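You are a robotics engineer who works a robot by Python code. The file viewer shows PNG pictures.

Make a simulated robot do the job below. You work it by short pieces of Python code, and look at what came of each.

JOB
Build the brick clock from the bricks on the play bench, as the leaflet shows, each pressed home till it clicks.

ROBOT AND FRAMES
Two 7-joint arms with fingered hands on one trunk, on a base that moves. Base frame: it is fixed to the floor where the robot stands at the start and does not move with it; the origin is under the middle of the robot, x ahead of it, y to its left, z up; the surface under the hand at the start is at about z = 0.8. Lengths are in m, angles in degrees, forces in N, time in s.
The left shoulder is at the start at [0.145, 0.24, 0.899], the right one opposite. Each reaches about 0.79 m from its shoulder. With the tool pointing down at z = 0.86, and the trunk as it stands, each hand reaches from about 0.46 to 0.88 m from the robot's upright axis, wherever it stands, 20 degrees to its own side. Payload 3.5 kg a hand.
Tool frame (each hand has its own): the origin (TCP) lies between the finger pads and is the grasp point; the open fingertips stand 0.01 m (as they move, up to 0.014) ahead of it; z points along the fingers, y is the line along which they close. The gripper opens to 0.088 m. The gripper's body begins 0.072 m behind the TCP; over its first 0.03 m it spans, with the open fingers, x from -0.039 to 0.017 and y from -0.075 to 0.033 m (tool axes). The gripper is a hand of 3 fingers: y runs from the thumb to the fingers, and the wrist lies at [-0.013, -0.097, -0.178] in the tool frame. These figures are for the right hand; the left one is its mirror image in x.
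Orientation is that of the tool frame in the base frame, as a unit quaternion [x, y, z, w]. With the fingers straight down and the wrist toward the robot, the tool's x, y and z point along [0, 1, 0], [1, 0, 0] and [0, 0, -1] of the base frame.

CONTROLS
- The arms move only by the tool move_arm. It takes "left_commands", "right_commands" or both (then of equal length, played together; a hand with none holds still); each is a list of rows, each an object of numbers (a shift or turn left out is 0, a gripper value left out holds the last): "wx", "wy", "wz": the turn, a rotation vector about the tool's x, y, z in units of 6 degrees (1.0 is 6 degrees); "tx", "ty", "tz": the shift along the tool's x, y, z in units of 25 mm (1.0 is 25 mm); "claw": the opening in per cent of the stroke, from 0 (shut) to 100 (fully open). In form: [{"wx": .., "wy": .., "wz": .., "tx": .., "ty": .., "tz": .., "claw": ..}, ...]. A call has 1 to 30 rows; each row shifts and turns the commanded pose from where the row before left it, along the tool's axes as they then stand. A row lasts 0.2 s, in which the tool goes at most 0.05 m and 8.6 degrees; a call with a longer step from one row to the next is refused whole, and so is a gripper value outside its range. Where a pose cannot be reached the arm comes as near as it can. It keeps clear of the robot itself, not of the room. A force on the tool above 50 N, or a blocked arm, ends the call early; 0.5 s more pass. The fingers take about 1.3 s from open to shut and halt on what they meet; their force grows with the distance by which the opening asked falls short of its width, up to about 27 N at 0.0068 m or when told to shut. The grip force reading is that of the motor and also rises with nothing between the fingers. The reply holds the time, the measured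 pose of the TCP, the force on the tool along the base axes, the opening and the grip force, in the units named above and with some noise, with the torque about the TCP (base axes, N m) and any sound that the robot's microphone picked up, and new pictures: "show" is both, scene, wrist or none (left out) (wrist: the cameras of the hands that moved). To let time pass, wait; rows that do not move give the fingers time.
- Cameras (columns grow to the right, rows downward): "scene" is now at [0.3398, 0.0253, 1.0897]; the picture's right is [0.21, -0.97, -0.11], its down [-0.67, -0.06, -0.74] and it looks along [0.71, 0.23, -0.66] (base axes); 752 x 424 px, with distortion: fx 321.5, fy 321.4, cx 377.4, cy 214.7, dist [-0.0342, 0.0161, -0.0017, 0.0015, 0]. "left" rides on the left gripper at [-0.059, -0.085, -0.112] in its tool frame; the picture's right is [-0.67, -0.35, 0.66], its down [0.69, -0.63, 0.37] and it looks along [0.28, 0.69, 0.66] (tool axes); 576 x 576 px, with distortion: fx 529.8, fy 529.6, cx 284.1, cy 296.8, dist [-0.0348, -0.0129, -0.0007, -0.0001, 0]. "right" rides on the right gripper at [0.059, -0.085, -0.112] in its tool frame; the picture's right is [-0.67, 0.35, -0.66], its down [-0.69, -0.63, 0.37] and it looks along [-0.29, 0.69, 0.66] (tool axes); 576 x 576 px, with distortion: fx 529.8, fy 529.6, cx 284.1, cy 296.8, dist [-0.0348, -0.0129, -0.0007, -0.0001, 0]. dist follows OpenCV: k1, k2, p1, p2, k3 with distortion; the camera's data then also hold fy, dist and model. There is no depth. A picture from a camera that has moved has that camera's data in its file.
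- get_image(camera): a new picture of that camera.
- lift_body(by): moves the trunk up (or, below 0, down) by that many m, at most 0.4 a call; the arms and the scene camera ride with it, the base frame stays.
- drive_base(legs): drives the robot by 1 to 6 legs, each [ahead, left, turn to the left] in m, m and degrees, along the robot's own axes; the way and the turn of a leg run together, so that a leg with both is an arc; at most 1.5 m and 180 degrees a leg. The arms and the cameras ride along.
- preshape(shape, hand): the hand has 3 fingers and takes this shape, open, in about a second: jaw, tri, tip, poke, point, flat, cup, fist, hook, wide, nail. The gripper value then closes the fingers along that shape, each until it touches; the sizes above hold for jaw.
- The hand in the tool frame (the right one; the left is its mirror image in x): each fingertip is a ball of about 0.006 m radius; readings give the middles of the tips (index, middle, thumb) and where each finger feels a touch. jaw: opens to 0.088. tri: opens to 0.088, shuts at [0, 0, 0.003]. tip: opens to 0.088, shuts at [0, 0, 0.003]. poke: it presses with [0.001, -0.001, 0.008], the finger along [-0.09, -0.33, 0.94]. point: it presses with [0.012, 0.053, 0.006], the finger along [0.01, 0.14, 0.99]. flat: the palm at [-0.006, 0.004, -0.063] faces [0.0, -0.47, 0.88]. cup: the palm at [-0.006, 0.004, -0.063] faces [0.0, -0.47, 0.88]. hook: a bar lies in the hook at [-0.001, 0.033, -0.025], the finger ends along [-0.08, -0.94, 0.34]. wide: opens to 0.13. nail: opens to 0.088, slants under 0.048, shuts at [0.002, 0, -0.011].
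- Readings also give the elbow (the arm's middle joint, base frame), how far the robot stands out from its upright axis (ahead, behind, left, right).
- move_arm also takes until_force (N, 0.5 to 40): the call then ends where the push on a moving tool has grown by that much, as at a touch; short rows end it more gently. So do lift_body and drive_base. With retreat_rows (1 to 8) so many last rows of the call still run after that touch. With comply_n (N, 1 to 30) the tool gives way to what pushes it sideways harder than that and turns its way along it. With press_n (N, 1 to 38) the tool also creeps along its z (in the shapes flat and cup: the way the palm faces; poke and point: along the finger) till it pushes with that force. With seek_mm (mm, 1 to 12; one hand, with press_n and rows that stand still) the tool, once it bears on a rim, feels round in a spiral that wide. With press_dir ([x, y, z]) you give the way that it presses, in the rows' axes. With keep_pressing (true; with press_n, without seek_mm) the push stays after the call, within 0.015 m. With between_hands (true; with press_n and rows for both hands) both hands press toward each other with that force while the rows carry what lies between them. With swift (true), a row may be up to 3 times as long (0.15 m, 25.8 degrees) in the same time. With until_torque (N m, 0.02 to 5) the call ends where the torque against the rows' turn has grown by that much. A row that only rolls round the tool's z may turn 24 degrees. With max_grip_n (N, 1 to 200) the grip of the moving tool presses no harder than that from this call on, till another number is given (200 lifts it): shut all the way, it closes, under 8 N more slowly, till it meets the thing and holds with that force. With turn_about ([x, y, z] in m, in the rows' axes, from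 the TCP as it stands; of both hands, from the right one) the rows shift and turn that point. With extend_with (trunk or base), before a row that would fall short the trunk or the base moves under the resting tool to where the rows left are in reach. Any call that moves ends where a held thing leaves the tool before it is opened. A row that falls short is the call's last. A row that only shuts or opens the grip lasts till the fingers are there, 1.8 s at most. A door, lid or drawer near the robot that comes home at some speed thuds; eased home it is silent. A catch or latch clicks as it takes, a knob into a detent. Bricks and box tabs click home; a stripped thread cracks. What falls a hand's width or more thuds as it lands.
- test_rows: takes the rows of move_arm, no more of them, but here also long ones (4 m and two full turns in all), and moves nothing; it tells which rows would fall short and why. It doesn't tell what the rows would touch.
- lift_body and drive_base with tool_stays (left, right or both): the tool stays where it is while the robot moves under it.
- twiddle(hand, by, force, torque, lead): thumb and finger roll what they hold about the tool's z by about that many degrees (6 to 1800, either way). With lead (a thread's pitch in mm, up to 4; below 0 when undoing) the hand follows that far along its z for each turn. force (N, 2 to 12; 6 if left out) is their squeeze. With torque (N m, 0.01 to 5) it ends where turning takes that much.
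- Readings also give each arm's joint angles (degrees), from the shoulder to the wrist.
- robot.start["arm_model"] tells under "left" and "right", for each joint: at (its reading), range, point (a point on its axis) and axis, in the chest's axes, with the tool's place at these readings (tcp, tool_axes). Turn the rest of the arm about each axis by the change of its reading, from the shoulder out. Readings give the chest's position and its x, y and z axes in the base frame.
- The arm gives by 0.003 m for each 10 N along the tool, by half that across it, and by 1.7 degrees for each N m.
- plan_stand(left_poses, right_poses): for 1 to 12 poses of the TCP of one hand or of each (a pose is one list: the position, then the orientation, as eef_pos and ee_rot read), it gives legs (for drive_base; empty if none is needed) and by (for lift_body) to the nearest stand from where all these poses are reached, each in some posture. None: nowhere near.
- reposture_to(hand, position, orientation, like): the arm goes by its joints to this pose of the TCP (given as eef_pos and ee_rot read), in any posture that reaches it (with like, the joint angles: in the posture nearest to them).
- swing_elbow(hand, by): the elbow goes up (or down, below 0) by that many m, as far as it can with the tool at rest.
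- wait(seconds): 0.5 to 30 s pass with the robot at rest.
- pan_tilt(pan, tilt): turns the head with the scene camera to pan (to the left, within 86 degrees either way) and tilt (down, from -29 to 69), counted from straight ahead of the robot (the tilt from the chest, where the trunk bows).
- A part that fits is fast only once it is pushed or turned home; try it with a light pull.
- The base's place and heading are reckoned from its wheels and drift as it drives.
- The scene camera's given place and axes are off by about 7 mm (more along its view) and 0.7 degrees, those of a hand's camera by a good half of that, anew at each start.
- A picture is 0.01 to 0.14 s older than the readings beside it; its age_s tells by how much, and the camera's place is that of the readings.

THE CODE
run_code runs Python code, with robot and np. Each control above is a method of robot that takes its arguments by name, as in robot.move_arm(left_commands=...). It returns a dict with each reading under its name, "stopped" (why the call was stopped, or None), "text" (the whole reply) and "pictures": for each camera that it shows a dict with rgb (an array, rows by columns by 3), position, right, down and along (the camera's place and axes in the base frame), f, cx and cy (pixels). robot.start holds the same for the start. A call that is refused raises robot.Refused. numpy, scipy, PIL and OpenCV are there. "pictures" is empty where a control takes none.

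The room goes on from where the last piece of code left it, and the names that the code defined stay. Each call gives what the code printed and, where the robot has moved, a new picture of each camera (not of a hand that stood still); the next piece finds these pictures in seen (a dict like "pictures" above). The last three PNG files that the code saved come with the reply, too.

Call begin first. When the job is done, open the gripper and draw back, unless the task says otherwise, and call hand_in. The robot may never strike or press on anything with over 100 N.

Request:
begin()

```text
The code runs in /workdir/runs/start0.
clock: 0.0
left_eef_pos: [0.431, 0.3917, 1.0164]
left_ee_rot: [0.707, 0.707, 0.0, -0.001]
left_wrist_force: [-0.2, 0.4, -0.2]
left_ft_torque: [-0.02, -0.02, 0.01]
left_opening: 0.0876
left_finger_force: 0.1
left_shape: jaw
left_fingertips: [[-0.0055, 0.0491, 0.0026], [0.0085, 0.0503, 0.0037], [0.0002, -0.0498, 0.0008]]
left_joint angles: [0.3, 102.1, 85.3, 109.4, 153.8, -137.0, 84.9]
left_elbow: [0.1901, 0.5276, 0.9807]
right_eef_pos: [0.4055, -0.0111, 1.0966]
right_ee_rot: [0.707, 0.707, -0.001, -0.001]
right_wrist_force: [0.1, 0.6, 0.7]
right_ft_torque: [0.01, 0.01, 0.0]
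right_opening: 0.0875
right_finger_force: 0.1
right_shape: jaw
right_fingertips: [[0.0042, 0.0485, 0.0019], [-0.0089, 0.05, 0.0025], [-0.0002, -0.0503, 0.0011]]
right_joint angles: [170.1, 51.4, -69.8, 99.4, -122.7, 138.8, -145.1]
right_elbow: [0.3335, -0.2896, 1.1728]
trunk travel left (down, up): [-0.025, 0.43]
robot x, y, heading: [-0.001, 0.0005, -0.1]
stands out: [0.494, 0.249, 0.594, 0.352]
chest position: [0.1145, 0.002, 0.9158]
chest axes: [[0.8844, -0.0007, -0.4668], [0.0, 1.0, -0.0014], [0.4668, 0.0012, 0.8844]]
head pan, tilt: [13.6, 14.7]
at 0 s; pictures: scene, right, left
```

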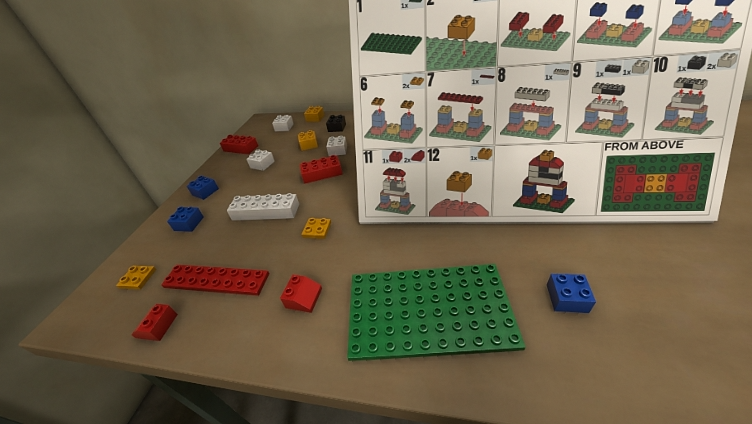

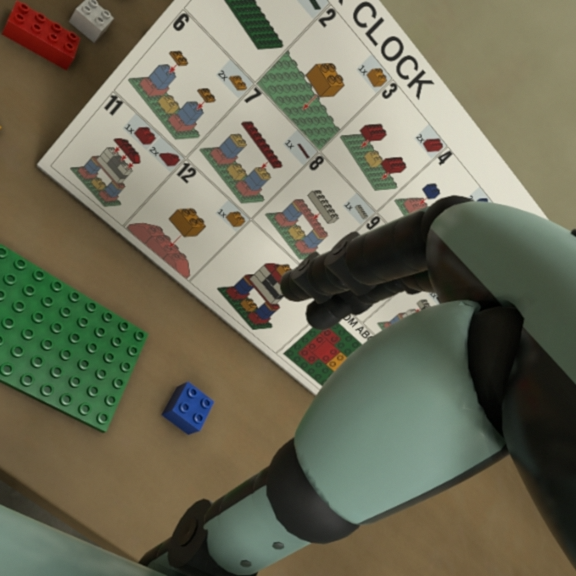

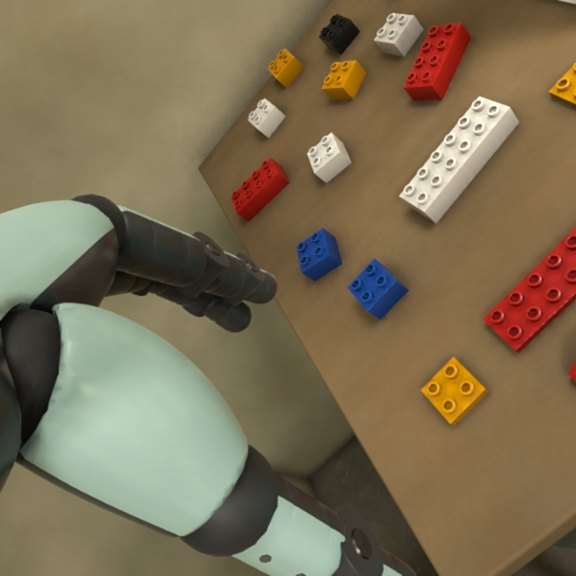

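```python
import numpy as np, cv2, json, os
from PIL import Image
print(robot.start.keys())
for k,v in robot.start.items():
    if k not in ('pictures','text'): print(k, v)
for c,p in robot.start['pictures'].items():
    print(c,{k:(v if k!='rgb' else v.shape) for k,v in p.items()})
print(os.getcwd(), os.listdir('.'))
r=robot.pan_tilt(pan=0,tilt=-5)
print(r['text'])
Image.fromarray(r['pictures']['scene']['rgb']).resize((1504,848),Image.LANCZOS).save('a.png')
```

```text
dict_keys(['stopped', 'text', 'clock', 'left_eef_pos', 'left_ee_rot', 'left_wrist_force', 'left_ft_torque', 'left_opening', 'left_finger_force', 'left_shape', 'left_fingertips', 'left_joint angles', 'left_elbow', 'right_eef_pos', 'right_ee_rot', 'right_wrist_force', 'right_ft_torque', 'right_opening', 'right_finger_force', 'right_shape', 'right_fingertips', 'right_joint angles', 'right_elbow', 'trunk travel left (down, up)', 'robot x, y, heading', 'stands out', 'chest position', 'chest axes', 'head pan, tilt', 'pictures', 'arm_model'])
stopped None
clock 0.0
left_eef_pos [0.431, 0.3917, 1.0164]
left_ee_rot [0.707, 0.707, 0.0, -0.001]
left_wrist_force [-0.2, 0.4, -0.2]
left_ft_torque [-0.02, -0.02, 0.01]
left_opening 0.0876
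left_finger_force 0.1
left_shape jaw
left_fingertips [[-0.0055, 0.0491, 0.0026], [0.0085, 0.0503, 0.0037], [0.0002, -0.0498, 0.0008]]
left_joint angles [0.3, 102.1, 85.3, 109.4, 153.8, -137.0, 84.9]
left_elbow [0.1901, 0.5276, 0.9807]
right_eef_pos [0.4055, -0.0111, 1.0966]
right_ee_rot [0.707, 0.707, -0.001, -0.001]
right_wrist_force [0.1, 0.6, 0.7]
right_ft_torque [0.01, 0.01, 0.0]
right_opening 0.0875
right_finger_force 0.1
right_shape jaw
right_fingertips [[0.0042, 0.0485, 0.0019], [-0.0089, 0.05, 0.0025], [-0.0002, -0.0503, 0.0011]]
right_joint angles [170.1, 51.4, -69.8, 99.4, -122.7, 138.8, -145.1]
right_elbow [0.3335, -0.2896, 1.1728]
trunk travel left (down, up) [-0.025, 0.43]
robot x, y, heading [-0.001, 0.0005, -0.1]
stands out [0.494, 0.249, 0.594, 0.352]
chest position [0.1145, 0.002, 0.9158]
chest axes [[0.8844, -0.0007, -0.4668], [0.0, 1.0, -0.0014], [0.4668, 0.0012, 0.8844]]
head pan, tilt [13.6, 14.7]
arm_model {'left': {'at': [0.31, 102.13, 85.34, 109.43, 153.79, -136.96, 84.91], 'range': [[-66.0, 170.0], [-23.0, 147.0], [-147.0, 147.0], [2.0, 144.0], [-164.0, 164.0], [-164.0, 164.0], [-172.0, 172.0]], 'point': [[0.0355, 0.1718, 0.0], [0.0356, 0.2391, 0.0001], [0.0355, 0.3274, 0.0192], [0.0373, 0.5274, 0.0919], [0.0442, 0.5041, 0.1847], [0.0574, 0.4022, 0.3497], [0.1073, 0.4023, 0.3265]], 'axis': [[0.0019, -0.955, -0.2967], [1.0, -0.001, 0.0096], [0.0011, -0.9774, -0.2113], [0.9974, 0.0162, -0.0699], [-0.068, 0.5238, -0.8491], [-0.8176, -0.0763, -0.5707], [-0.9064, -0.0015, 0.4224]], 'slides': [False, False, False, False, False, False, False], 'tcp': [0.2265, 0.3899, 0.2382], 'tool_axes': [[-0.0007, 1.0, 0.0019], [0.8828, -0.0002, 0.4697], [0.4697, 0.002, -0.8828]]}, 'right': {'at': [170.07, 51.37, -69.77, 99.41, -122.69, 138.75, -145.09], 'range': [[-66.0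, 170.0], [-23.0, 147.0], [-147.0, 147.0], [2.0, 144.0], [-164.0, 164.0], [-164.0, 164.0], [-172.0, 172.0]], 'point': [[0.0358, -0.1743, -0.0004], [0.0391, -0.23, 0.0373], [0.0516, -0.2569, 0.1226], [0.0736, -0.2931, 0.3311], [0.0515, -0.2105, 0.3746], [-0.0012, -0.0262, 0.4067], [0.0487, -0.0261, 0.3834]], 'axis': [[-0.0007, -0.9557, 0.2943], [0.9858, -0.0501, -0.1605], [0.1387, -0.2971, 0.9447], [-0.9578, -0.2827, 0.0517], [-0.271, 0.9483, 0.1649], [0.2426, 0.7115, -0.6595], [0.9061, 0.0019, -0.423]], 'slides': [False, False, False, False, False, False, False], 'tcp': [0.1678, -0.0131, 0.2951], 'tool_axes': [[-0.0013, 1.0, 0.0016], [0.8832, 0.0004, 0.4691], [0.4691, 0.002, -0.8832]]}}
scene {'position': array([0.3398, 0.0253, 1.0897]), 'right': array([ 0.2075, -0.9722, -0.1081]), 'down': array([-0.6691, -0.0604, -0.7407]), 'along': array([ 0.7137,  0.226 , -0.663 ]), 'f': 321.5, 'cx': 377.4, 'cy': 214.7, 'fy': 321.4, 'dist': array([-0.0342,  0.0161, -0.0017,  0.0015,  0.    ]), 'model': 'radial', 'age_s': 0.115, 'rgb': (424, 752, 3)}
right {'position': array([0.3212, 0.0496, 1.2072]), 'right': array([ 0.35  , -0.6693,  0.6554]), 'down': array([-0.6294, -0.6862, -0.3648]), 'along': array([ 0.6938, -0.2848, -0.6614]), 'f': 529.8, 'cx': 284.1, 'cy': 296.8, 'fy': 529.6, 'dist': array([-0.0348, -0.0129, -0.0007, -0.0001,  0.    ]), 'model': 'radial', 'age_s': 0.099, 'rgb': (576, 576, 3)}
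left {'position': array([0.3438, 0.3341, 1.1273]), 'right': array([-0.3489, -0.6703, -0.655 ]), 'down': array([-0.6299,  0.6851, -0.3657]), 'along': array([ 0.6939,  0.2851, -0.6612]), 'f': 529.8, 'cx': 284.1, 'cy': 296.8, 'fy': 529.6, 'dist': array([-0.0348, -0.0129, -0.0007, -0.0001,  0.    ]), 'model': 'radial', 'age_s': 0.109, 'rgb': (576, 576, 3)}
/workdir/runs/start0 ['now.json', '.link', '.new', '.mark', '.shown', 'printed.txt', 'pics']
clock: 1.2
left_eef_pos: [0.4308, 0.3914, 1.0164]
left_ee_rot: [0.707, 0.707, -0.001, 0.0]
left_wrist_force: [-0.2, 0.2, 0.7]
left_ft_torque: [0.0, 0.02, 0.0]
left_opening: 0.0876
left_finger_force: 0.1
left_shape: jaw
left_fingertips: [[-0.0055, 0.0491, 0.0026], [0.0085, 0.0503, 0.0037], [0.0002, -0.0498, 0.0008]]
left_joint angles: [0.3, 102.1, 85.4, 109.4, 153.9, -137.0, 85.0]
left_elbow: [0.1901, 0.5276, 0.9807]
right_eef_pos: [0.4054, -0.0114, 1.0968]
right_ee_rot: [0.707, 0.707, -0.002, -0.001]
right_wrist_force: [0.2, 0.3, 0.6]
right_ft_torque: [-0.01, 0.02, 0.0]
right_opening: 0.0875
right_finger_force: 0.0
right_shape: jaw
right_fingertips: [[0.0042, 0.0485, 0.0019], [-0.0089, 0.05, 0.0025], [-0.0002, -0.0503, 0.0011]]
right_joint angles: [170.1, 51.4, -69.8, 99.4, -122.6, 138.8, -145.2]
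right_elbow: [0.3359, -0.2917, 1.1728]
trunk travel left (down, up): [-0.025, 0.43]
robot x, y, heading: [-0.001, 0.0005, -0.1]
stands out: [0.494, 0.249, 0.594, 0.353]
chest position: [0.1145, 0.002, 0.9158]
chest axes: [[0.8844, -0.0006, -0.4668], [0.0, 1.0, -0.0014], [0.4668, 0.0012, 0.8844]]
head pan, tilt: [0.1, -4.8]
at 1 s; pictures: scene, a.png
```

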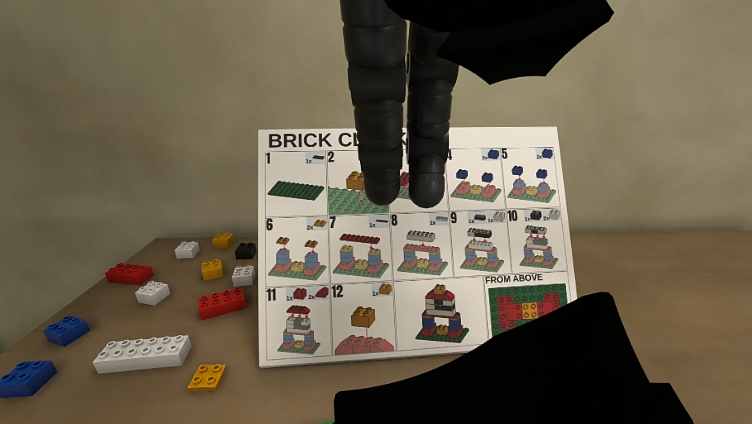

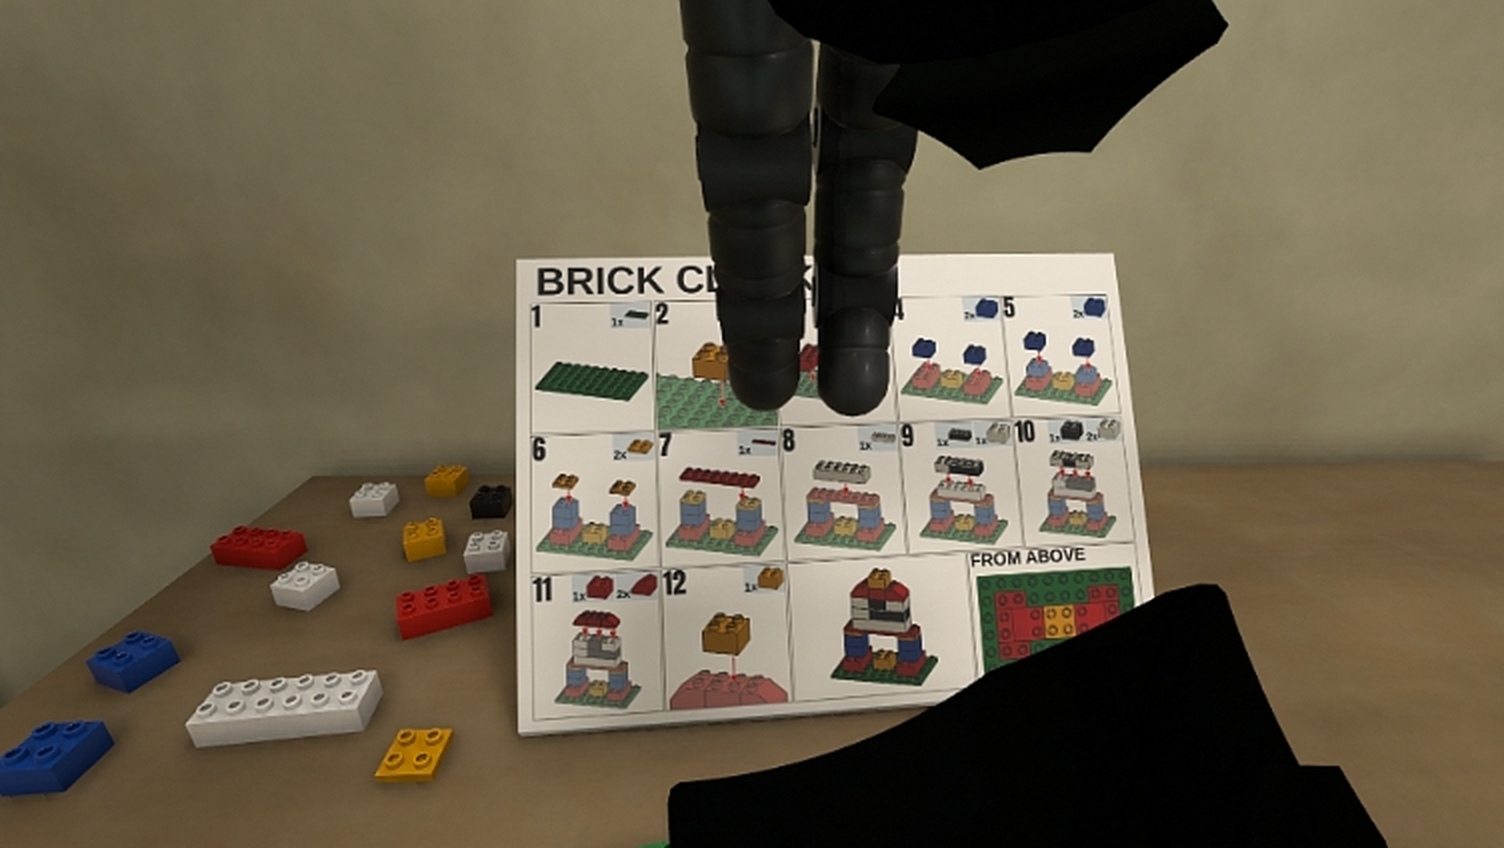

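```python
from scipy.spatial.transform import Rotation as Rot
import time
S={'r':r}
def upd(r):
    S['r']=r
    return r
def pose(h,r=None):
    r=r or S['r']
    return np.array(r[h+'_eef_pos'],float), Rot.from_quat(r[h+'_ee_rot'])
def Rdown(yaw=0):
    # fingers down; tool y (thumb->fingers) along base yaw
    return Rot.from_euler('z',yaw,degrees=True)*Rot.from_matrix(np.array([[0,1,0],[1,0,0],[0,0,-1]],float).T)
def mkrows(p0,R0,p1,R1,step=0.04,astep=8.0,claw=None,nmin=1):
    d=p1-p0; rv=(R0.inv()*R1).as_rotvec()
    n=max(nmin,int(np.ceil(np.linalg.norm(d)/step)),int(np.ceil(np.degrees(np.linalg.norm(rv))/astep)))
    rows=[];R=R0
    for i in range(n):
        t=R.inv().apply(d/n)/0.025; w=np.degrees(rv/n)/6
        row=dict(tx=float(t[0]),ty=float(t[1]),tz=float(t[2]),wx=float(w[0]),wy=float(w[1]),wz=float(w[2]))
        if claw is not None: row['claw']=claw
        rows.append(row); R=R*Rot.from_rotvec(rv/n)
    return rows
def brief(r,h=None):
    for hh in ([h] if h else ['left','right']):
        p,R=pose(hh,r); M=R.as_matrix()
        print(hh,'t',r['clock'],'p',np.round(p,4),'yaw %.1f'%np.degrees(np.arctan2(M[1,1],M[0,1])),'z',np.round(M[:,2],3),'F',r[hh+'_wrist_force'],'open',r[hh+'_opening'],'gf',r[hh+'_finger_force'],'stop',r['stopped'])
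def goto(h,p=None,R=None,step=0.04,astep=8.0,claw=None,quiet=False,**kw):
    p0,R0=pose(h)
    p=p0 if p is None else np.array(p,float); R=R0 if R is None else R
    rows=mkrows(p0,R0,p,R,step,astep,claw)
    for i in range(0,len(rows),30):
        r=upd(robot.move_arm(**{h+'_commands':rows[i:i+30]},**kw))
        if r['stopped']: break
    if not quiet: brief(r,h)
    return r
def Kof(c): return np.array([[c['f'],0,c['cx']],[0,c.get('fy',c['f']),c['cy']],[0,0,1.]])
def Rof(c):
    M=np.array([c['right'],c['down'],c['along']],float); u,s,vt=np.linalg.svd(M); return u@vt
def ray(c,uv):
    uv=np.array(uv,float).reshape(-1,1,2)
    n=cv2.undistortPoints(uv,Kof(c),np.array(c['dist'],float)).reshape(-1,2)
    d=np.c_[n,np.ones(len(n))]@Rof(c)
    return d/np.linalg.norm(d,axis=1)[:,None]
def onz(c,uv,z):
    d=ray(c,uv); o=np.array(c['position']); t=(z-o[2])/d[:,2]
    return o+d*t[:,None]
def proj(c,P):
    P=np.array(P,float).reshape(-1,3); X=(P-np.array(c['position']))@Rof(c).T
    uv,_=cv2.projectPoints(X,np.zeros(3),np.zeros(3),Kof(c),np.array(c['dist'],float))
    return uv.reshape(-1,2)
def save(c,name,box=None,s=2):
    im=Image.fromarray(c['rgb'] if isinstance(c,dict) else c)
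    if box: im=im.crop(box)
    im.resize((int(im.width*s),int(im.height*s)),Image.LANCZOS).save(name)
def pic(cam):
    r=robot.get_image(camera=cam)
    return r['pictures'][cam]
r=goto('right',[0.42,-0.28,1.08],Rdown(0))
r=upd(robot.pan_tilt(pan=-5,tilt=5))
c=r['pictures']['scene']; save(c,'a.png',s=2)
print(robot.get_image(camera='scene').keys())
```

```text
right t 3.7 p [ 0.4162 -0.2374  1.0808] yaw 0.2 z [ 0.004  0.004 -1.   ] F [0.3, -0.5, -0.1] open 0.0876 gf 0.1 stop None
dict_keys(['stopped', 'text', 'taken', 'pictures'])
at 5 s; pictures: scene, right, a.png
```

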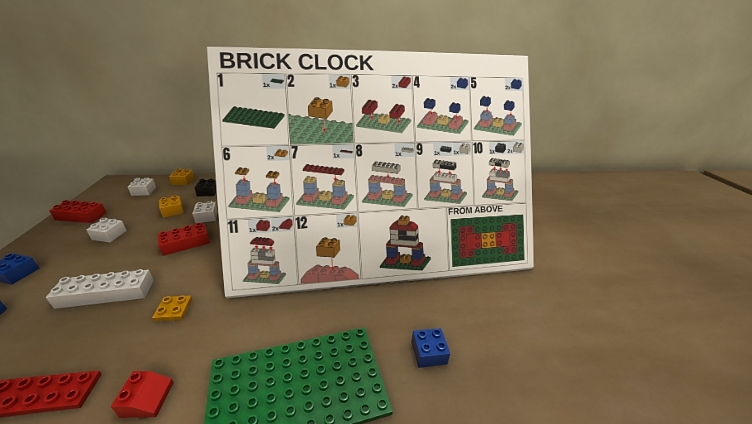

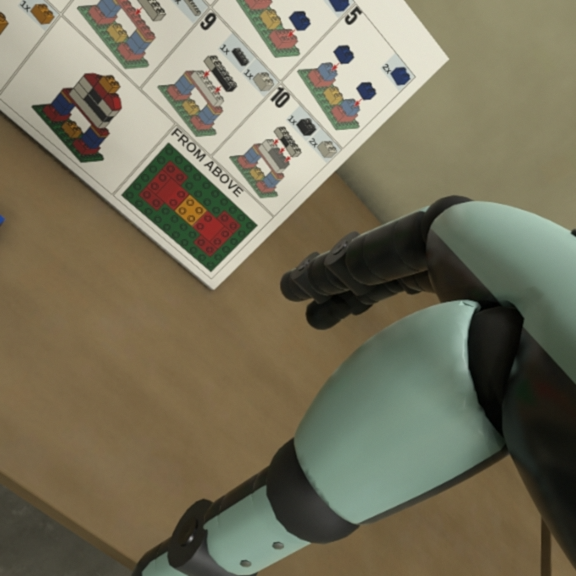

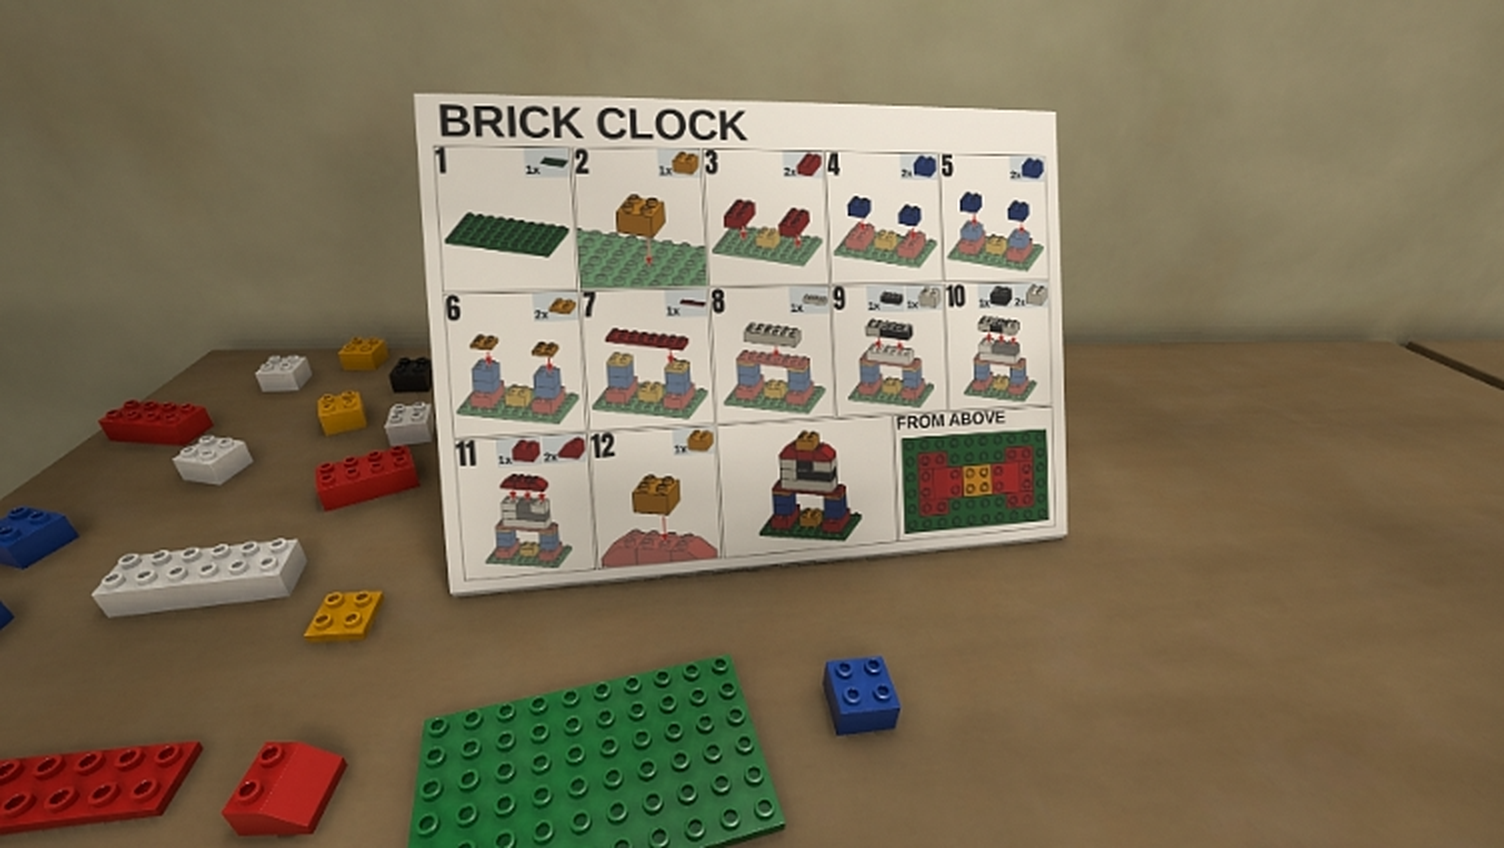

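```python
print(S['r']['text'])
c0=robot.start['pictures']['scene']
save(c0,'a.png',box=(330,250,620,375),s=5)
for z in (0.8,0.81,0.82,0.83,0.85):
    P=onz(c0,[(357,273),(491,267),(516,340),(357,349)],z); print(z,np.round(P,3),np.linalg.norm(P[0]-P[1]),np.linalg.norm(P[2]-P[3]),np.linalg.norm(P[1]-P[2]))
print(onz(c,[(226,297),(533,267)],0.8))
```

```text
clock: 4.8
left_eef_pos: [0.4284, 0.3929, 1.0161]
left_ee_rot: [0.707, 0.707, -0.001, 0.0]
left_wrist_force: [0.5, -0.6, 0.8]
left_ft_torque: [0.01, -0.01, 0.02]
left_opening: 0.0876
left_finger_force: 0.0
left_shape: jaw
left_fingertips: [[-0.0055, 0.0491, 0.0026], [0.0085, 0.0503, 0.0037], [0.0002, -0.0498, 0.0008]]
left_joint angles: [0.3, 102.2, 85.6, 109.3, 154.1, -137.3, 85.2]
left_elbow: [0.1886, 0.5304, 0.9761]
right_eef_pos: [0.4162, -0.2374, 1.0807]
right_ee_rot: [0.706, 0.708, 0.003, 0.0]
right_wrist_force: [-0.3, -0.2, 0.2]
right_ft_torque: [0.0, 0.05, 0.0]
right_opening: 0.0876
right_finger_force: 0.1
right_shape: jaw
right_fingertips: [[0.0042, 0.0485, 0.0019], [-0.0089, 0.05, 0.0025], [-0.0002, -0.0503, 0.0011]]
right_joint angles: [168.8, 93.3, -72.7, 115.4, -122.8, 141.4, -173.7]
right_elbow: [0.257, -0.4714, 1.0839]
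trunk travel left (down, up): [-0.025, 0.43]
robot x, y, heading: [-0.001, 0.0005, -0.1]
stands out: [0.494, 0.25, 0.593, 0.54]
chest position: [0.1135, 0.0003, 0.915]
chest axes: [[0.8836, -0.0002, -0.4682], [0.0, 1.0, -0.0005], [0.4682, 0.0004, 0.8836]]
head pan, tilt: [-4.9, 4.8]
0.8 [[ 0.552  0.127  0.8  ]
 [ 0.578 -0.02   0.8  ]
 [ 0.496 -0.038  0.8  ]
 [ 0.465  0.104  0.8  ]] 0.14915185397681247 0.14578252610208162 0.08459403277473206
0.81 [[ 0.545  0.123  0.81 ]
 [ 0.57  -0.018  0.81 ]
 [ 0.491 -0.036  0.81 ]
 [ 0.461  0.101  0.81 ]] 0.14400336057064012 0.14075033673024587 0.08167397641385075
0.82 [[ 0.537  0.12   0.82 ]
 [ 0.562 -0.017  0.82 ]
 [ 0.485 -0.034  0.82 ]
 [ 0.456  0.099  0.82 ]] 0.13885486716446785 0.13571814735841015 0.07875392005296944
0.83 [[ 0.53   0.116  0.83 ]
 [ 0.554 -0.015  0.83 ]
 [ 0.48  -0.032  0.83 ]
 [ 0.452  0.096  0.83 ]] 0.1337063737582955 0.13068595798657442 0.07583386369208803
0.85 [[ 0.515  0.109  0.85 ]
 [ 0.537 -0.012  0.85 ]
 [ 0.469 -0.027  0.85 ]
 [ 0.443  0.09   0.85 ]] 0.1234093869459508 0.1206215792429029 0.06999375097032542
[[ 0.63556245  0.14475866  0.8       ]
 [ 0.67753367 -0.27032332  0.8       ]]
at 5 s; pictures: a.png
```

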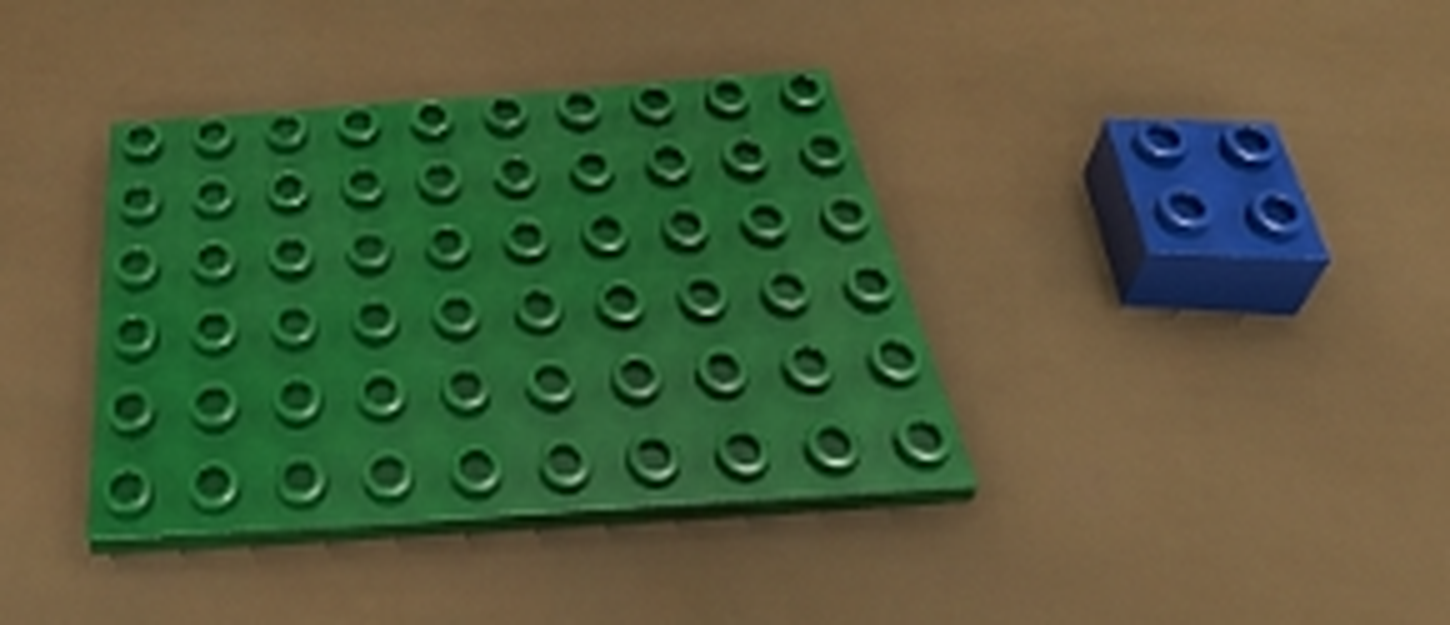

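```python
r=upd(robot.lift_body(by=0.3)); brief(r); print(r['chest position'],r['chest axes'])
p,R=pose('right')
try:
    r=upd(robot.reposture_to(hand='right',position=[0.43,-0.39,float(p[2])],orientation=Rdown(0).as_quat().tolist(),like=[0.3,102,-85,109,-154,137,-85]))
    print(r['text'])
except robot.Refused as e: print('ref',e)
r=upd(robot.pan_tilt(pan=10,tilt=45))
c=r['pictures']['scene']; save(c,'a.png',s=2); print(c['position'])
```

```text
left t 9.1 p [0.4313 0.3927 1.3162] yaw -0.2 z [ 0.006 -0.    -1.   ] F [-0.4, 0.0, 0.1] open 0.0876 gf 0.0 stop None
right t 9.1 p [ 0.4183 -0.2395  1.3789] yaw -0.3 z [ 0.006  0.003 -1.   ] F [0.1, -0.2, -0.3] open 0.0876 gf 0.1 stop None
[-0.0131, 0.0005, 1.2468] [[0.9987, 0.0, -0.0501], [0.0, 1.0, -0.0005], [0.0501, 0.0005, 0.9987]]
ref it found no way there; nothing moved
[0.1025 0.0155 1.4503]
at 11 s; pictures: scene, right, left, a.png
```

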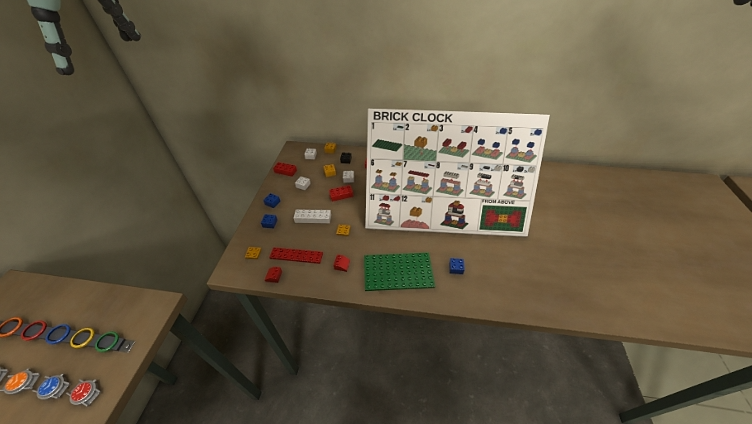

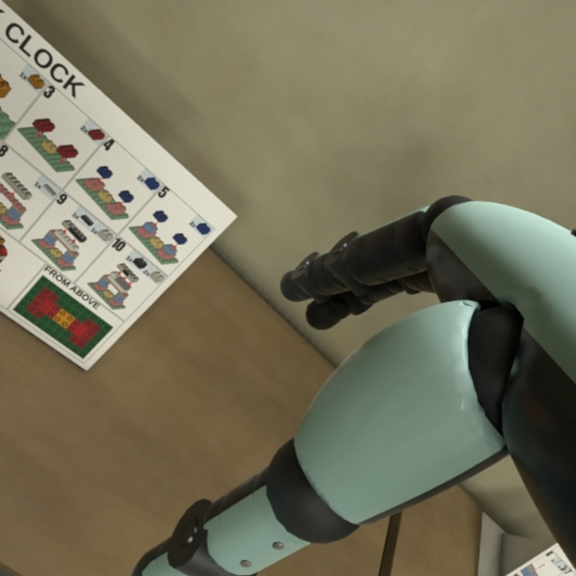

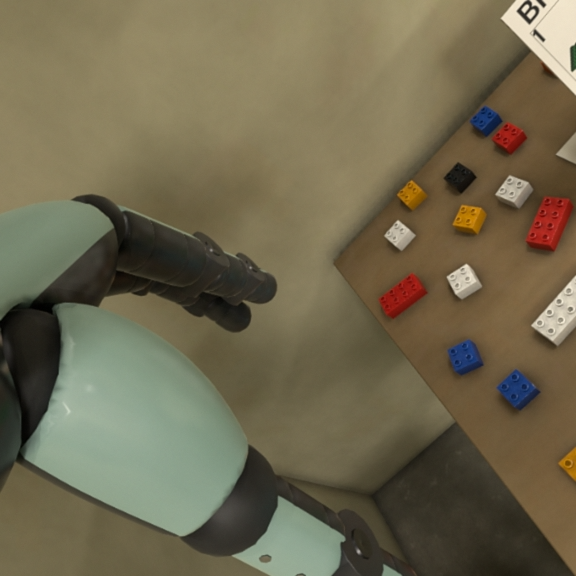

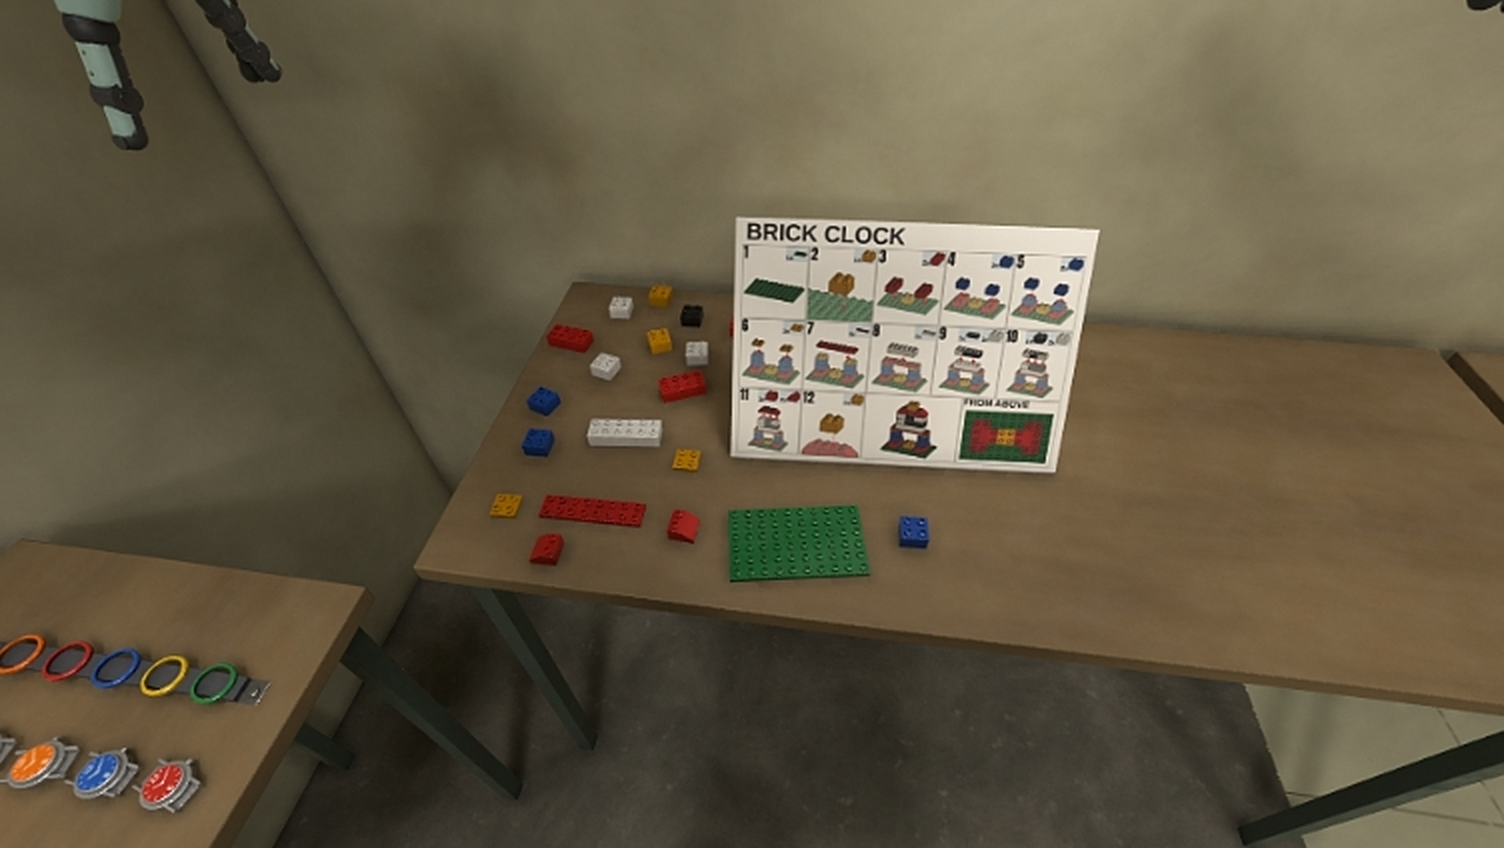

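```python
AM=robot.start['arm_model']
def fk_chest(h,q,full=False):
    m=AM[h]; Rt=np.eye(3); tt=np.zeros(3); pts=[]
    for i in range(7):
        a=np.array(m['axis'][i]);a=a/np.linalg.norm(a);p=np.array(m['point'][i])
        pts.append(Rt@p+tt)
        Ri=Rot.from_rotvec(a*np.radians(q[i]-m['at'][i])).as_matrix()
        ti=p-Ri@p
        tt=Rt@ti+tt; Rt=Rt@Ri
    P=Rt@np.array(m['tcp'])+tt; A=Rt@np.array(m['tool_axes']).T
    return (P,A,np.array(pts)) if full else (P,A)
def fk(h,q,r=None,full=False):
    r=r or S['r']; C=np.array(r['chest axes']).T; o=np.array(r['chest position'])
    P,A,pts=fk_chest(h,q,True)
    return (C@P+o,C@A,pts@C.T+o) if full else (C@P+o,C@A)
for h in ('left','right'):
    print(fk(h,S['r'][h+'_joint angles'])[0],S['r'][h+'_eef_pos'],S['r'][h+'_joint angles'])
r=goto('left',[0.58,0.33,1.25],Rdown(-30))
c=pic('left'); save(c,'a.png',s=2); print(r['left_joint angles'])
```

```text
[0.42398324 0.39077767 1.31796905] [0.431, 0.3921, 1.3169] [-3.3, 124.2, 26.5, 98.2, 135.8, -78.2, 44.6]
[ 0.41140111 -0.24172674  1.38109061] [0.4177, -0.2407, 1.3797] [120.9, 83.8, -70.4, 107.0, -118.0, 112.7, -164.6]
left t 12.8 p [0.5719 0.331  1.2518] yaw -29.1 z [-0.008  0.002 -1.   ] F [-0.2, -0.4, -0.8] open 0.0876 gf 0.0 stop None
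[-66.0, 146.5, 74.8, 60.2, 149.7, -70.9, -1.0]
at 13 s; pictures: scene, left, a.png
```

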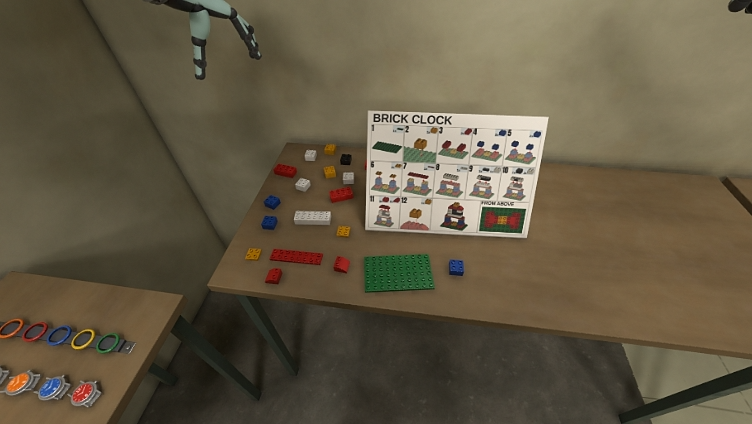

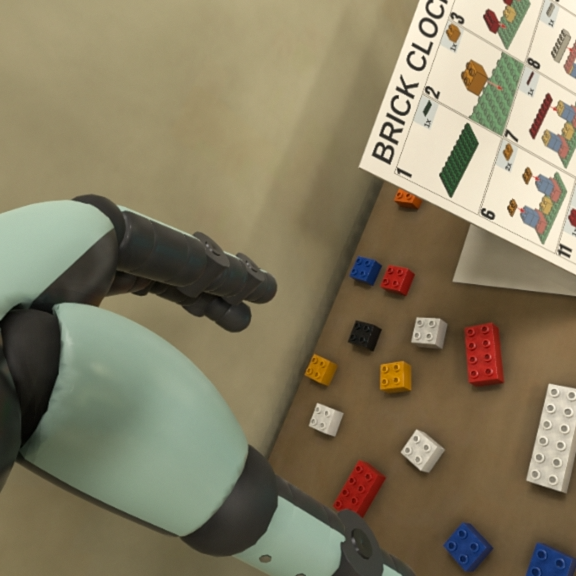

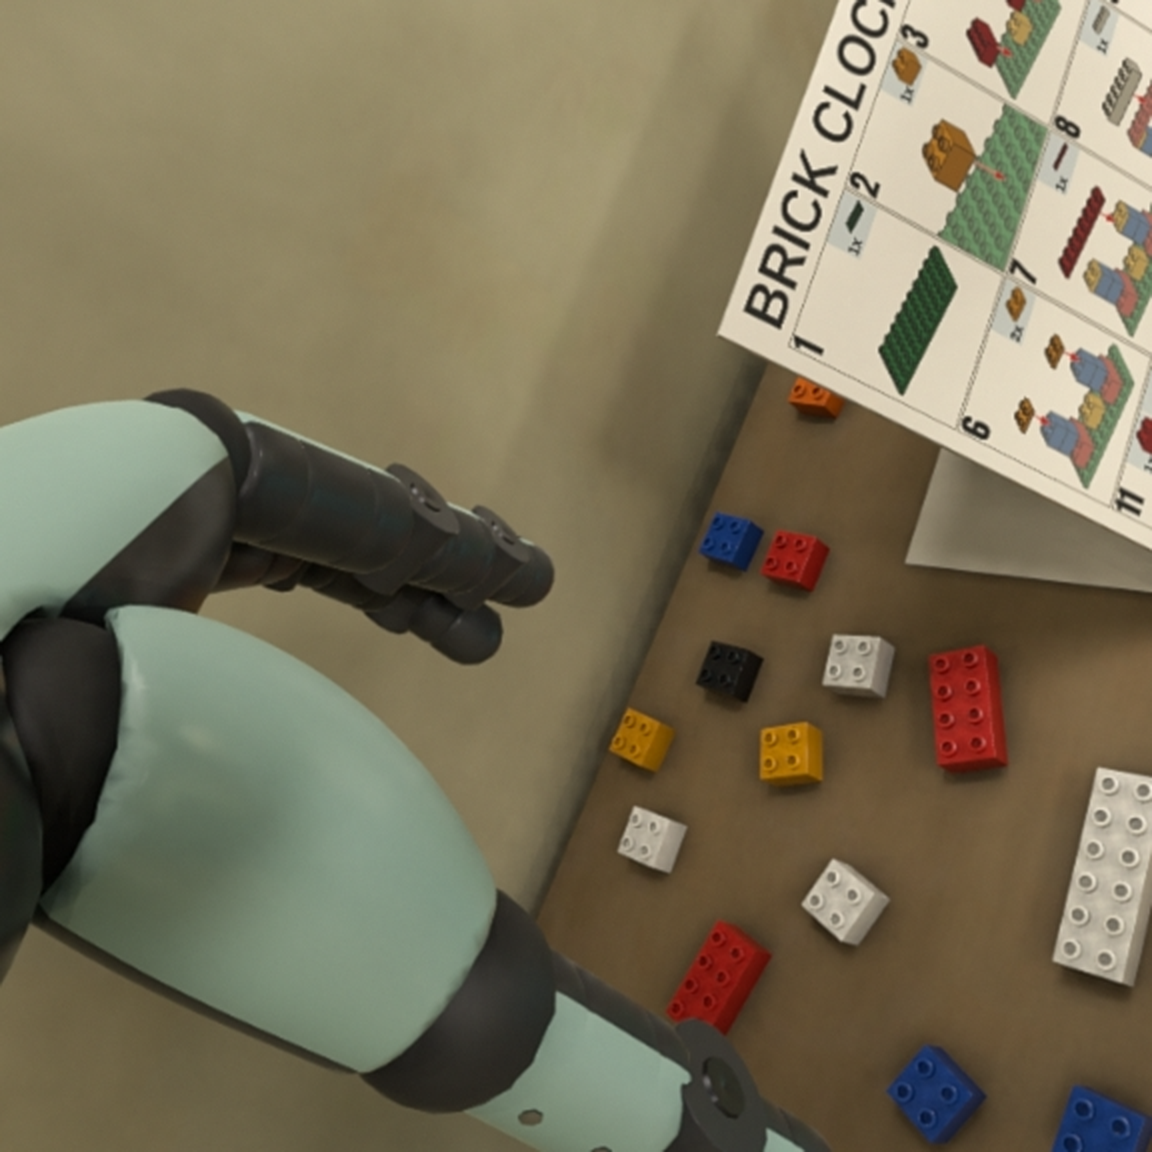

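```python
cS=seen['scene']; cL=seen['left']
def tri(obs):
    A=np.zeros((3,3));b=np.zeros(3)
    for c,uv in obs:
        d=ray(c,uv)[0];M=np.eye(3)-np.outer(d,d);A+=M;b+=M@np.array(c['position'])
    X=np.linalg.solve(A,b)
    return X,[np.round(proj(c,X)[0]-uv,1) for c,uv in obs]
print('TL',tri([(cS,(368,111)),(cL,(359.5,167))]))
print('table corners',onz(cS,[(286,143),(208,286),(720,177),(751,355)],0.8))
print('leaflet bottom',onz(cS,[(365,230),(528,238)],0.8))
print('stand',onz(cL,[(453,282),(575,296),(470,225)],0.8))
print('orange,blue,red,black,yel,white',onz(cL,[(405,195),(362,268),(395,278),(362,333),(317,367),(323,418)],0.82))
print('other table',onz(cS,[(184,296),(10,271)],0.8))
print(S['r']['text'])
```

```text
TL (array([0.7816783 , 0.1579711 , 1.06145108]), [array([ 0.6, -1.3]), array([2.5, 2.9])])
table corners [[ 0.96936228  0.49550425  0.8       ]
 [ 0.40236628  0.47298186  0.8       ]
 [ 1.01494088 -0.89246364  0.8       ]
 [ 0.43926632 -0.66506748  0.8       ]]
leaflet bottom [[ 0.62945027  0.14564501  0.8       ]
 [ 0.67200147 -0.27508081  0.8       ]]
stand [[0.82288949 0.16160192 0.8       ]
 [0.68143461 0.14650164 0.8       ]
 [0.83244817 0.08401547 0.8       ]]
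orange,blue,red,black,yel,white [[0.93345137 0.06156956 0.82      ]
 [0.95100809 0.17697609 0.82      ]
 [0.89185972 0.17956187 0.82      ]
 [0.90500501 0.26190239 0.82      ]
 [0.95216346 0.3266431  0.82      ]
 [0.90692156 0.38277265 0.82      ]]
other table [[0.36877827 0.5144131  0.8       ]
 [0.35540378 0.97634795 0.8       ]]
clock: 12.8
left_eef_pos: [0.5719, 0.331, 1.2518]
left_ee_rot: [0.862, 0.507, -0.003, -0.003]
left_wrist_force: [-0.2, -0.4, -0.8]
left_ft_torque: [-0.01, 0.04, 0.01]
left_opening: 0.0876
left_finger_force: 0.0
left_shape: jaw
left_fingertips: [[-0.0055, 0.0491, 0.0026], [0.0085, 0.0503, 0.0037], [0.0002, -0.0498, 0.0008]]
left_joint angles: [-66.0, 146.5, 74.8, 60.2, 149.7, -70.9, -1.0]
left_elbow: [0.2086, 0.4189, 1.3925]
left hand out of reach, approached as far as the arm can: row 5 (row 5: joint 1, 2 at its end (1 is at the shoulder); short by 0.006 m and 1.0 degrees)
right_eef_pos: [0.4176, -0.241, 1.3799]
right_ee_rot: [0.709, 0.705, 0.004, 0.001]
right_wrist_force: [0.5, 0.2, 0.7]
right_ft_torque: [0.02, 0.0, 0.0]
right_opening: 0.0876
right_finger_force: 0.0
right_shape: jaw
right_fingertips: [[0.0042, 0.0485, 0.0019], [-0.0089, 0.05, 0.0025], [-0.0002, -0.0503, 0.0011]]
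right_joint angles: [120.3, 84.1, -70.3, 107.8, -117.9, 112.1, -163.9]
right_elbow: [0.1682, -0.4637, 1.4296]
left joints allow a turn about the tool's z of: [0.0, -40.0]
trunk travel left (down, up): [-0.325, 0.13]
robot x, y, heading: [-0.001, 0.0005, -0.1]
stands out: [0.637, 0.23, 0.493, 0.529]
chest position: [-0.0134, -0.0006, 1.2513]
chest axes: [[0.9989, 0.0, -0.0474], [0.0, 1.0, -0.0002], [0.0474, 0.0002, 0.9989]]
head pan, tilt: [9.9, 45.0]
at 13 s; pictures: none, as the robot has not moved
```

```python
from scipy.optimize import least_squares
def _rod(a,t):
    K=np.array([[0,-a[2],a[1]],[a[2],0,-a[0]],[-a[1],a[0],0]]); return np.eye(3)+np.sin(t)*K+(1-np.cos(t))*K@K
AX={h:np.array(AM[h]['axis'])/np.linalg.norm(AM[h]['axis'],axis=1)[:,None] for h in AM}
PT={h:np.array(AM[h]['point']) for h in AM}
def fkj(h,q):
    m=AM[h];Rt=np.eye(3);tt=np.zeros(3);pts=[];axs=[]
    for i in range(7):
        a=AX[h][i];p=PT[h][i];pts.append(Rt@p+tt);axs.append(Rt@a)
        Ri=_rod(a,np.radians(q[i]-m['at'][i]));tt=Rt@(p-Ri@p)+tt;Rt=Rt@Ri
    P=Rt@np.array(m['tcp'])+tt;A=Rt@np.array(m['tool_axes']).T
    pts=np.array(pts);axs=np.array(axs)
    J=np.vstack([np.cross(axs,P-pts).T,axs.T])
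    return P,A,J,pts
def ik(h,p,R,q0,chest=None,it=80,center=0.0):
    o,C=chest or (np.array(S['r']['chest position']),np.array(S['r']['chest axes']).T)
    pc=C.T@(np.array(p)-o);Rc=C.T@R.as_matrix()
    lo,hi=np.array(AM[h]['range']).T;q=np.clip(np.array(q0,float),lo,hi)
    W=np.diag([1,1,1,.2,.2,.2])
    for k in range(it):
        P,A,J,pts=fkj(h,q)
        E=Rc@A.T
        e=np.r_[pc-P,cv2.Rodrigues(E)[0].ravel()]
        Jw=W@J;Jp=Jw.T@np.linalg.inv(Jw@Jw.T+1e-4*np.eye(6))
        dq=Jp@(W@e)
        if center and k<it-15:
            u=(q-(lo+hi)/2)/((hi-lo)/2); dq+=(np.eye(7)-Jp@Jw)@(-center*u**5)
        n=np.abs(dq).max()
        if n>0.3:dq*=0.3/n
        q=np.clip(q+np.degrees(dq),lo,hi)
        if not center and np.linalg.norm(W@e)<1e-4:break
    return q,np.linalg.norm(W@e),np.minimum(q-lo,hi-q).min(),(C@pts.T).T+o
def iks(h,p,R,chest=None,n=14,seed=0):
    rng=np.random.default_rng(seed);lo,hi=np.array(AM[h]['range']).T;out=[]
    for i in range(n):
        q,e,m,pts=ik(h,p,R,rng.uniform(lo,hi),chest,center=0.3)
        if e<1e-3 and not any(np.abs(q-o[0]).max()<15 for o in out): out.append((q,m,pts[3]))
    return sorted(out,key=lambda o:-o[1])
chest0=(np.array(robot.start['chest position']),np.array(robot.start['chest axes']).T)
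for p,yaw in (([0.52,0.04,0.85],0),([0.52,0.04,0.85],-30),([0.52,0.04,0.85],-80),([0.6,0.3,0.83],0),([0.6,0.3,0.83],-80),([0.85,0.3,0.83],0),([0.85,0.3,0.83],-60)):
    print(p,yaw)
    for q,m,el in iks('left',p,Rdown(yaw),chest0): print('   ',np.round(q),round(m),np.round(el,2))
def PQ(p,R): return [float(x) for x in p]+R.as_quat().tolist()
print(robot.plan_stand(left_poses=[PQ([0.85,0.33,1.15],Rdown(-65))])['text'])
```

```text
[0.52, 0.04, 0.85] 0
    [ 138.   57.  -82.  124.  112. -106.  132.] 20 [0.42 0.34 1.05]
    [ 145.   58.  -90.  125. -130.   98. -110.] 19 [0.41 0.34 1.08]
[0.52, 0.04, 0.85] -30
    [120.  63. -63. 126. 105. -95.  92.] 18 [0.43 0.38 0.99]
    [ 137.   67.  -84.  126. -121.   78. -135.] 18 [0.4  0.38 1.05]
[0.52, 0.04, 0.85] -80
    [111.  64. -57. 113. 128. -79.  19.] 31 [0.42 0.4  0.95]
    [ 102.   58.  -43.  113. -108.   91.  151.] 21 [0.43 0.39 0.91]
    [113.  65. -59. 113. -95.  77. 154.] 18 [0.42 0.4  0.96]
[0.6, 0.3, 0.83] 0
    [ 81.  91. -33. 117. 102. -93.  77.] 27 [0.3  0.51 0.94]
    [ 117.   99.  -77.  118. -124.   78. -149.] 23 [0.29 0.5  1.  ]
    [-14. 126.  48. 110. 105. -63.  69.] 21 [0.27 0.48 1.04]
    [  -2.  130.   32.  111. -103.   56. -143.] 17 [0.27 0.46 1.07]
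    [ 131.  -15.   93.  118.  -26. -114.  -35.] 8 [0.41 0.05 0.94]
[0.6, 0.3, 0.83] -80
    [ 95.  88. -52.  88. -82.  95.  97.] 56 [0.33 0.49 0.95]
    [107.  90. -68.  88. -75.  90.  95.] 56 [0.33 0.49 0.97]
    [ 148.   14.  124.   88.  -43. -136.  -89.] 22 [0.44 0.16 1.05]
    [  79.   77.  -23.   87.  149. -111.  -12.] 15 [0.35 0.48 0.89]
    [-28. 135.  48.  78. -44.  80.  81.] 12 [0.31 0.45 1.04]
[0.85, 0.3, 0.83] 0
[0.85, 0.3, 0.83] -60
legs: [[0.3, 0.225, 0.0], [0.0, 0.0, -15.0]]
by: -0.2
at 13 s; pictures: scene
```

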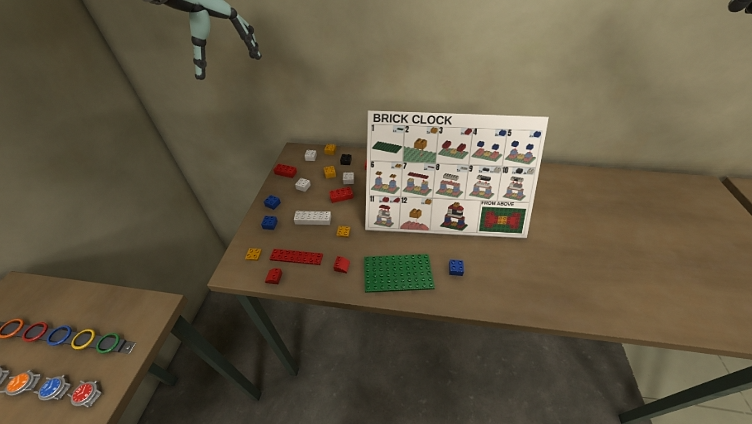

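```python
p,R=pose('right')
sol=iks('right',[0.40,-0.42,1.25],Rdown(0))
for q,m,el in sol: print(np.round(q),round(m),np.round(el,2))
for like in ([81,91,-33,117,102,-93,77],):
  for tp in ([0.40,-0.42,1.25],[0.45,-0.35,1.15],[0.5,-0.45,1.2]):
    try:
        r=upd(robot.reposture_to(hand='right',position=tp,orientation=Rdown(0).as_quat().tolist(),like=like)); brief(r); print(r['right_joint angles']); break
    except robot.Refused as e: print('ref',e)
```

```text
[  8. 101.  22. 111. 121. -93.  55.] 33 [ 0.06 -0.53  1.32]
[ 52. 117. -34. 114. 124. -73.  45.] 30 [ 0.03 -0.51  1.38]
[ 126.    4.  104.  115.  -46. -111.  -57.] 27 [ 0.29 -0.15  1.42]
[110.   3.  89. 116.  55. 138.  38.] 26 [ 0.33 -0.16  1.34]
[  25.   85.   17.  112. -136.  116.  168.] 4 [ 0.1  -0.54  1.25]
left t 16.9 p [0.5723 0.331  1.2512] yaw -29.1 z [-0.008  0.002 -1.   ] F [-0.6, 0.7, 0.6] open 0.0876 gf 0.0 stop None
right t 16.9 p [ 0.3992 -0.4209  1.2497] yaw -0.2 z [-0.001  0.004 -1.   ] F [0.5, -0.7, 0.2] open 0.0878 gf 0.1 stop None
[60.6, 117.1, -41.7, 114.3, 124.4, -73.9, 45.1]
at 17 s; pictures: scene, right
```

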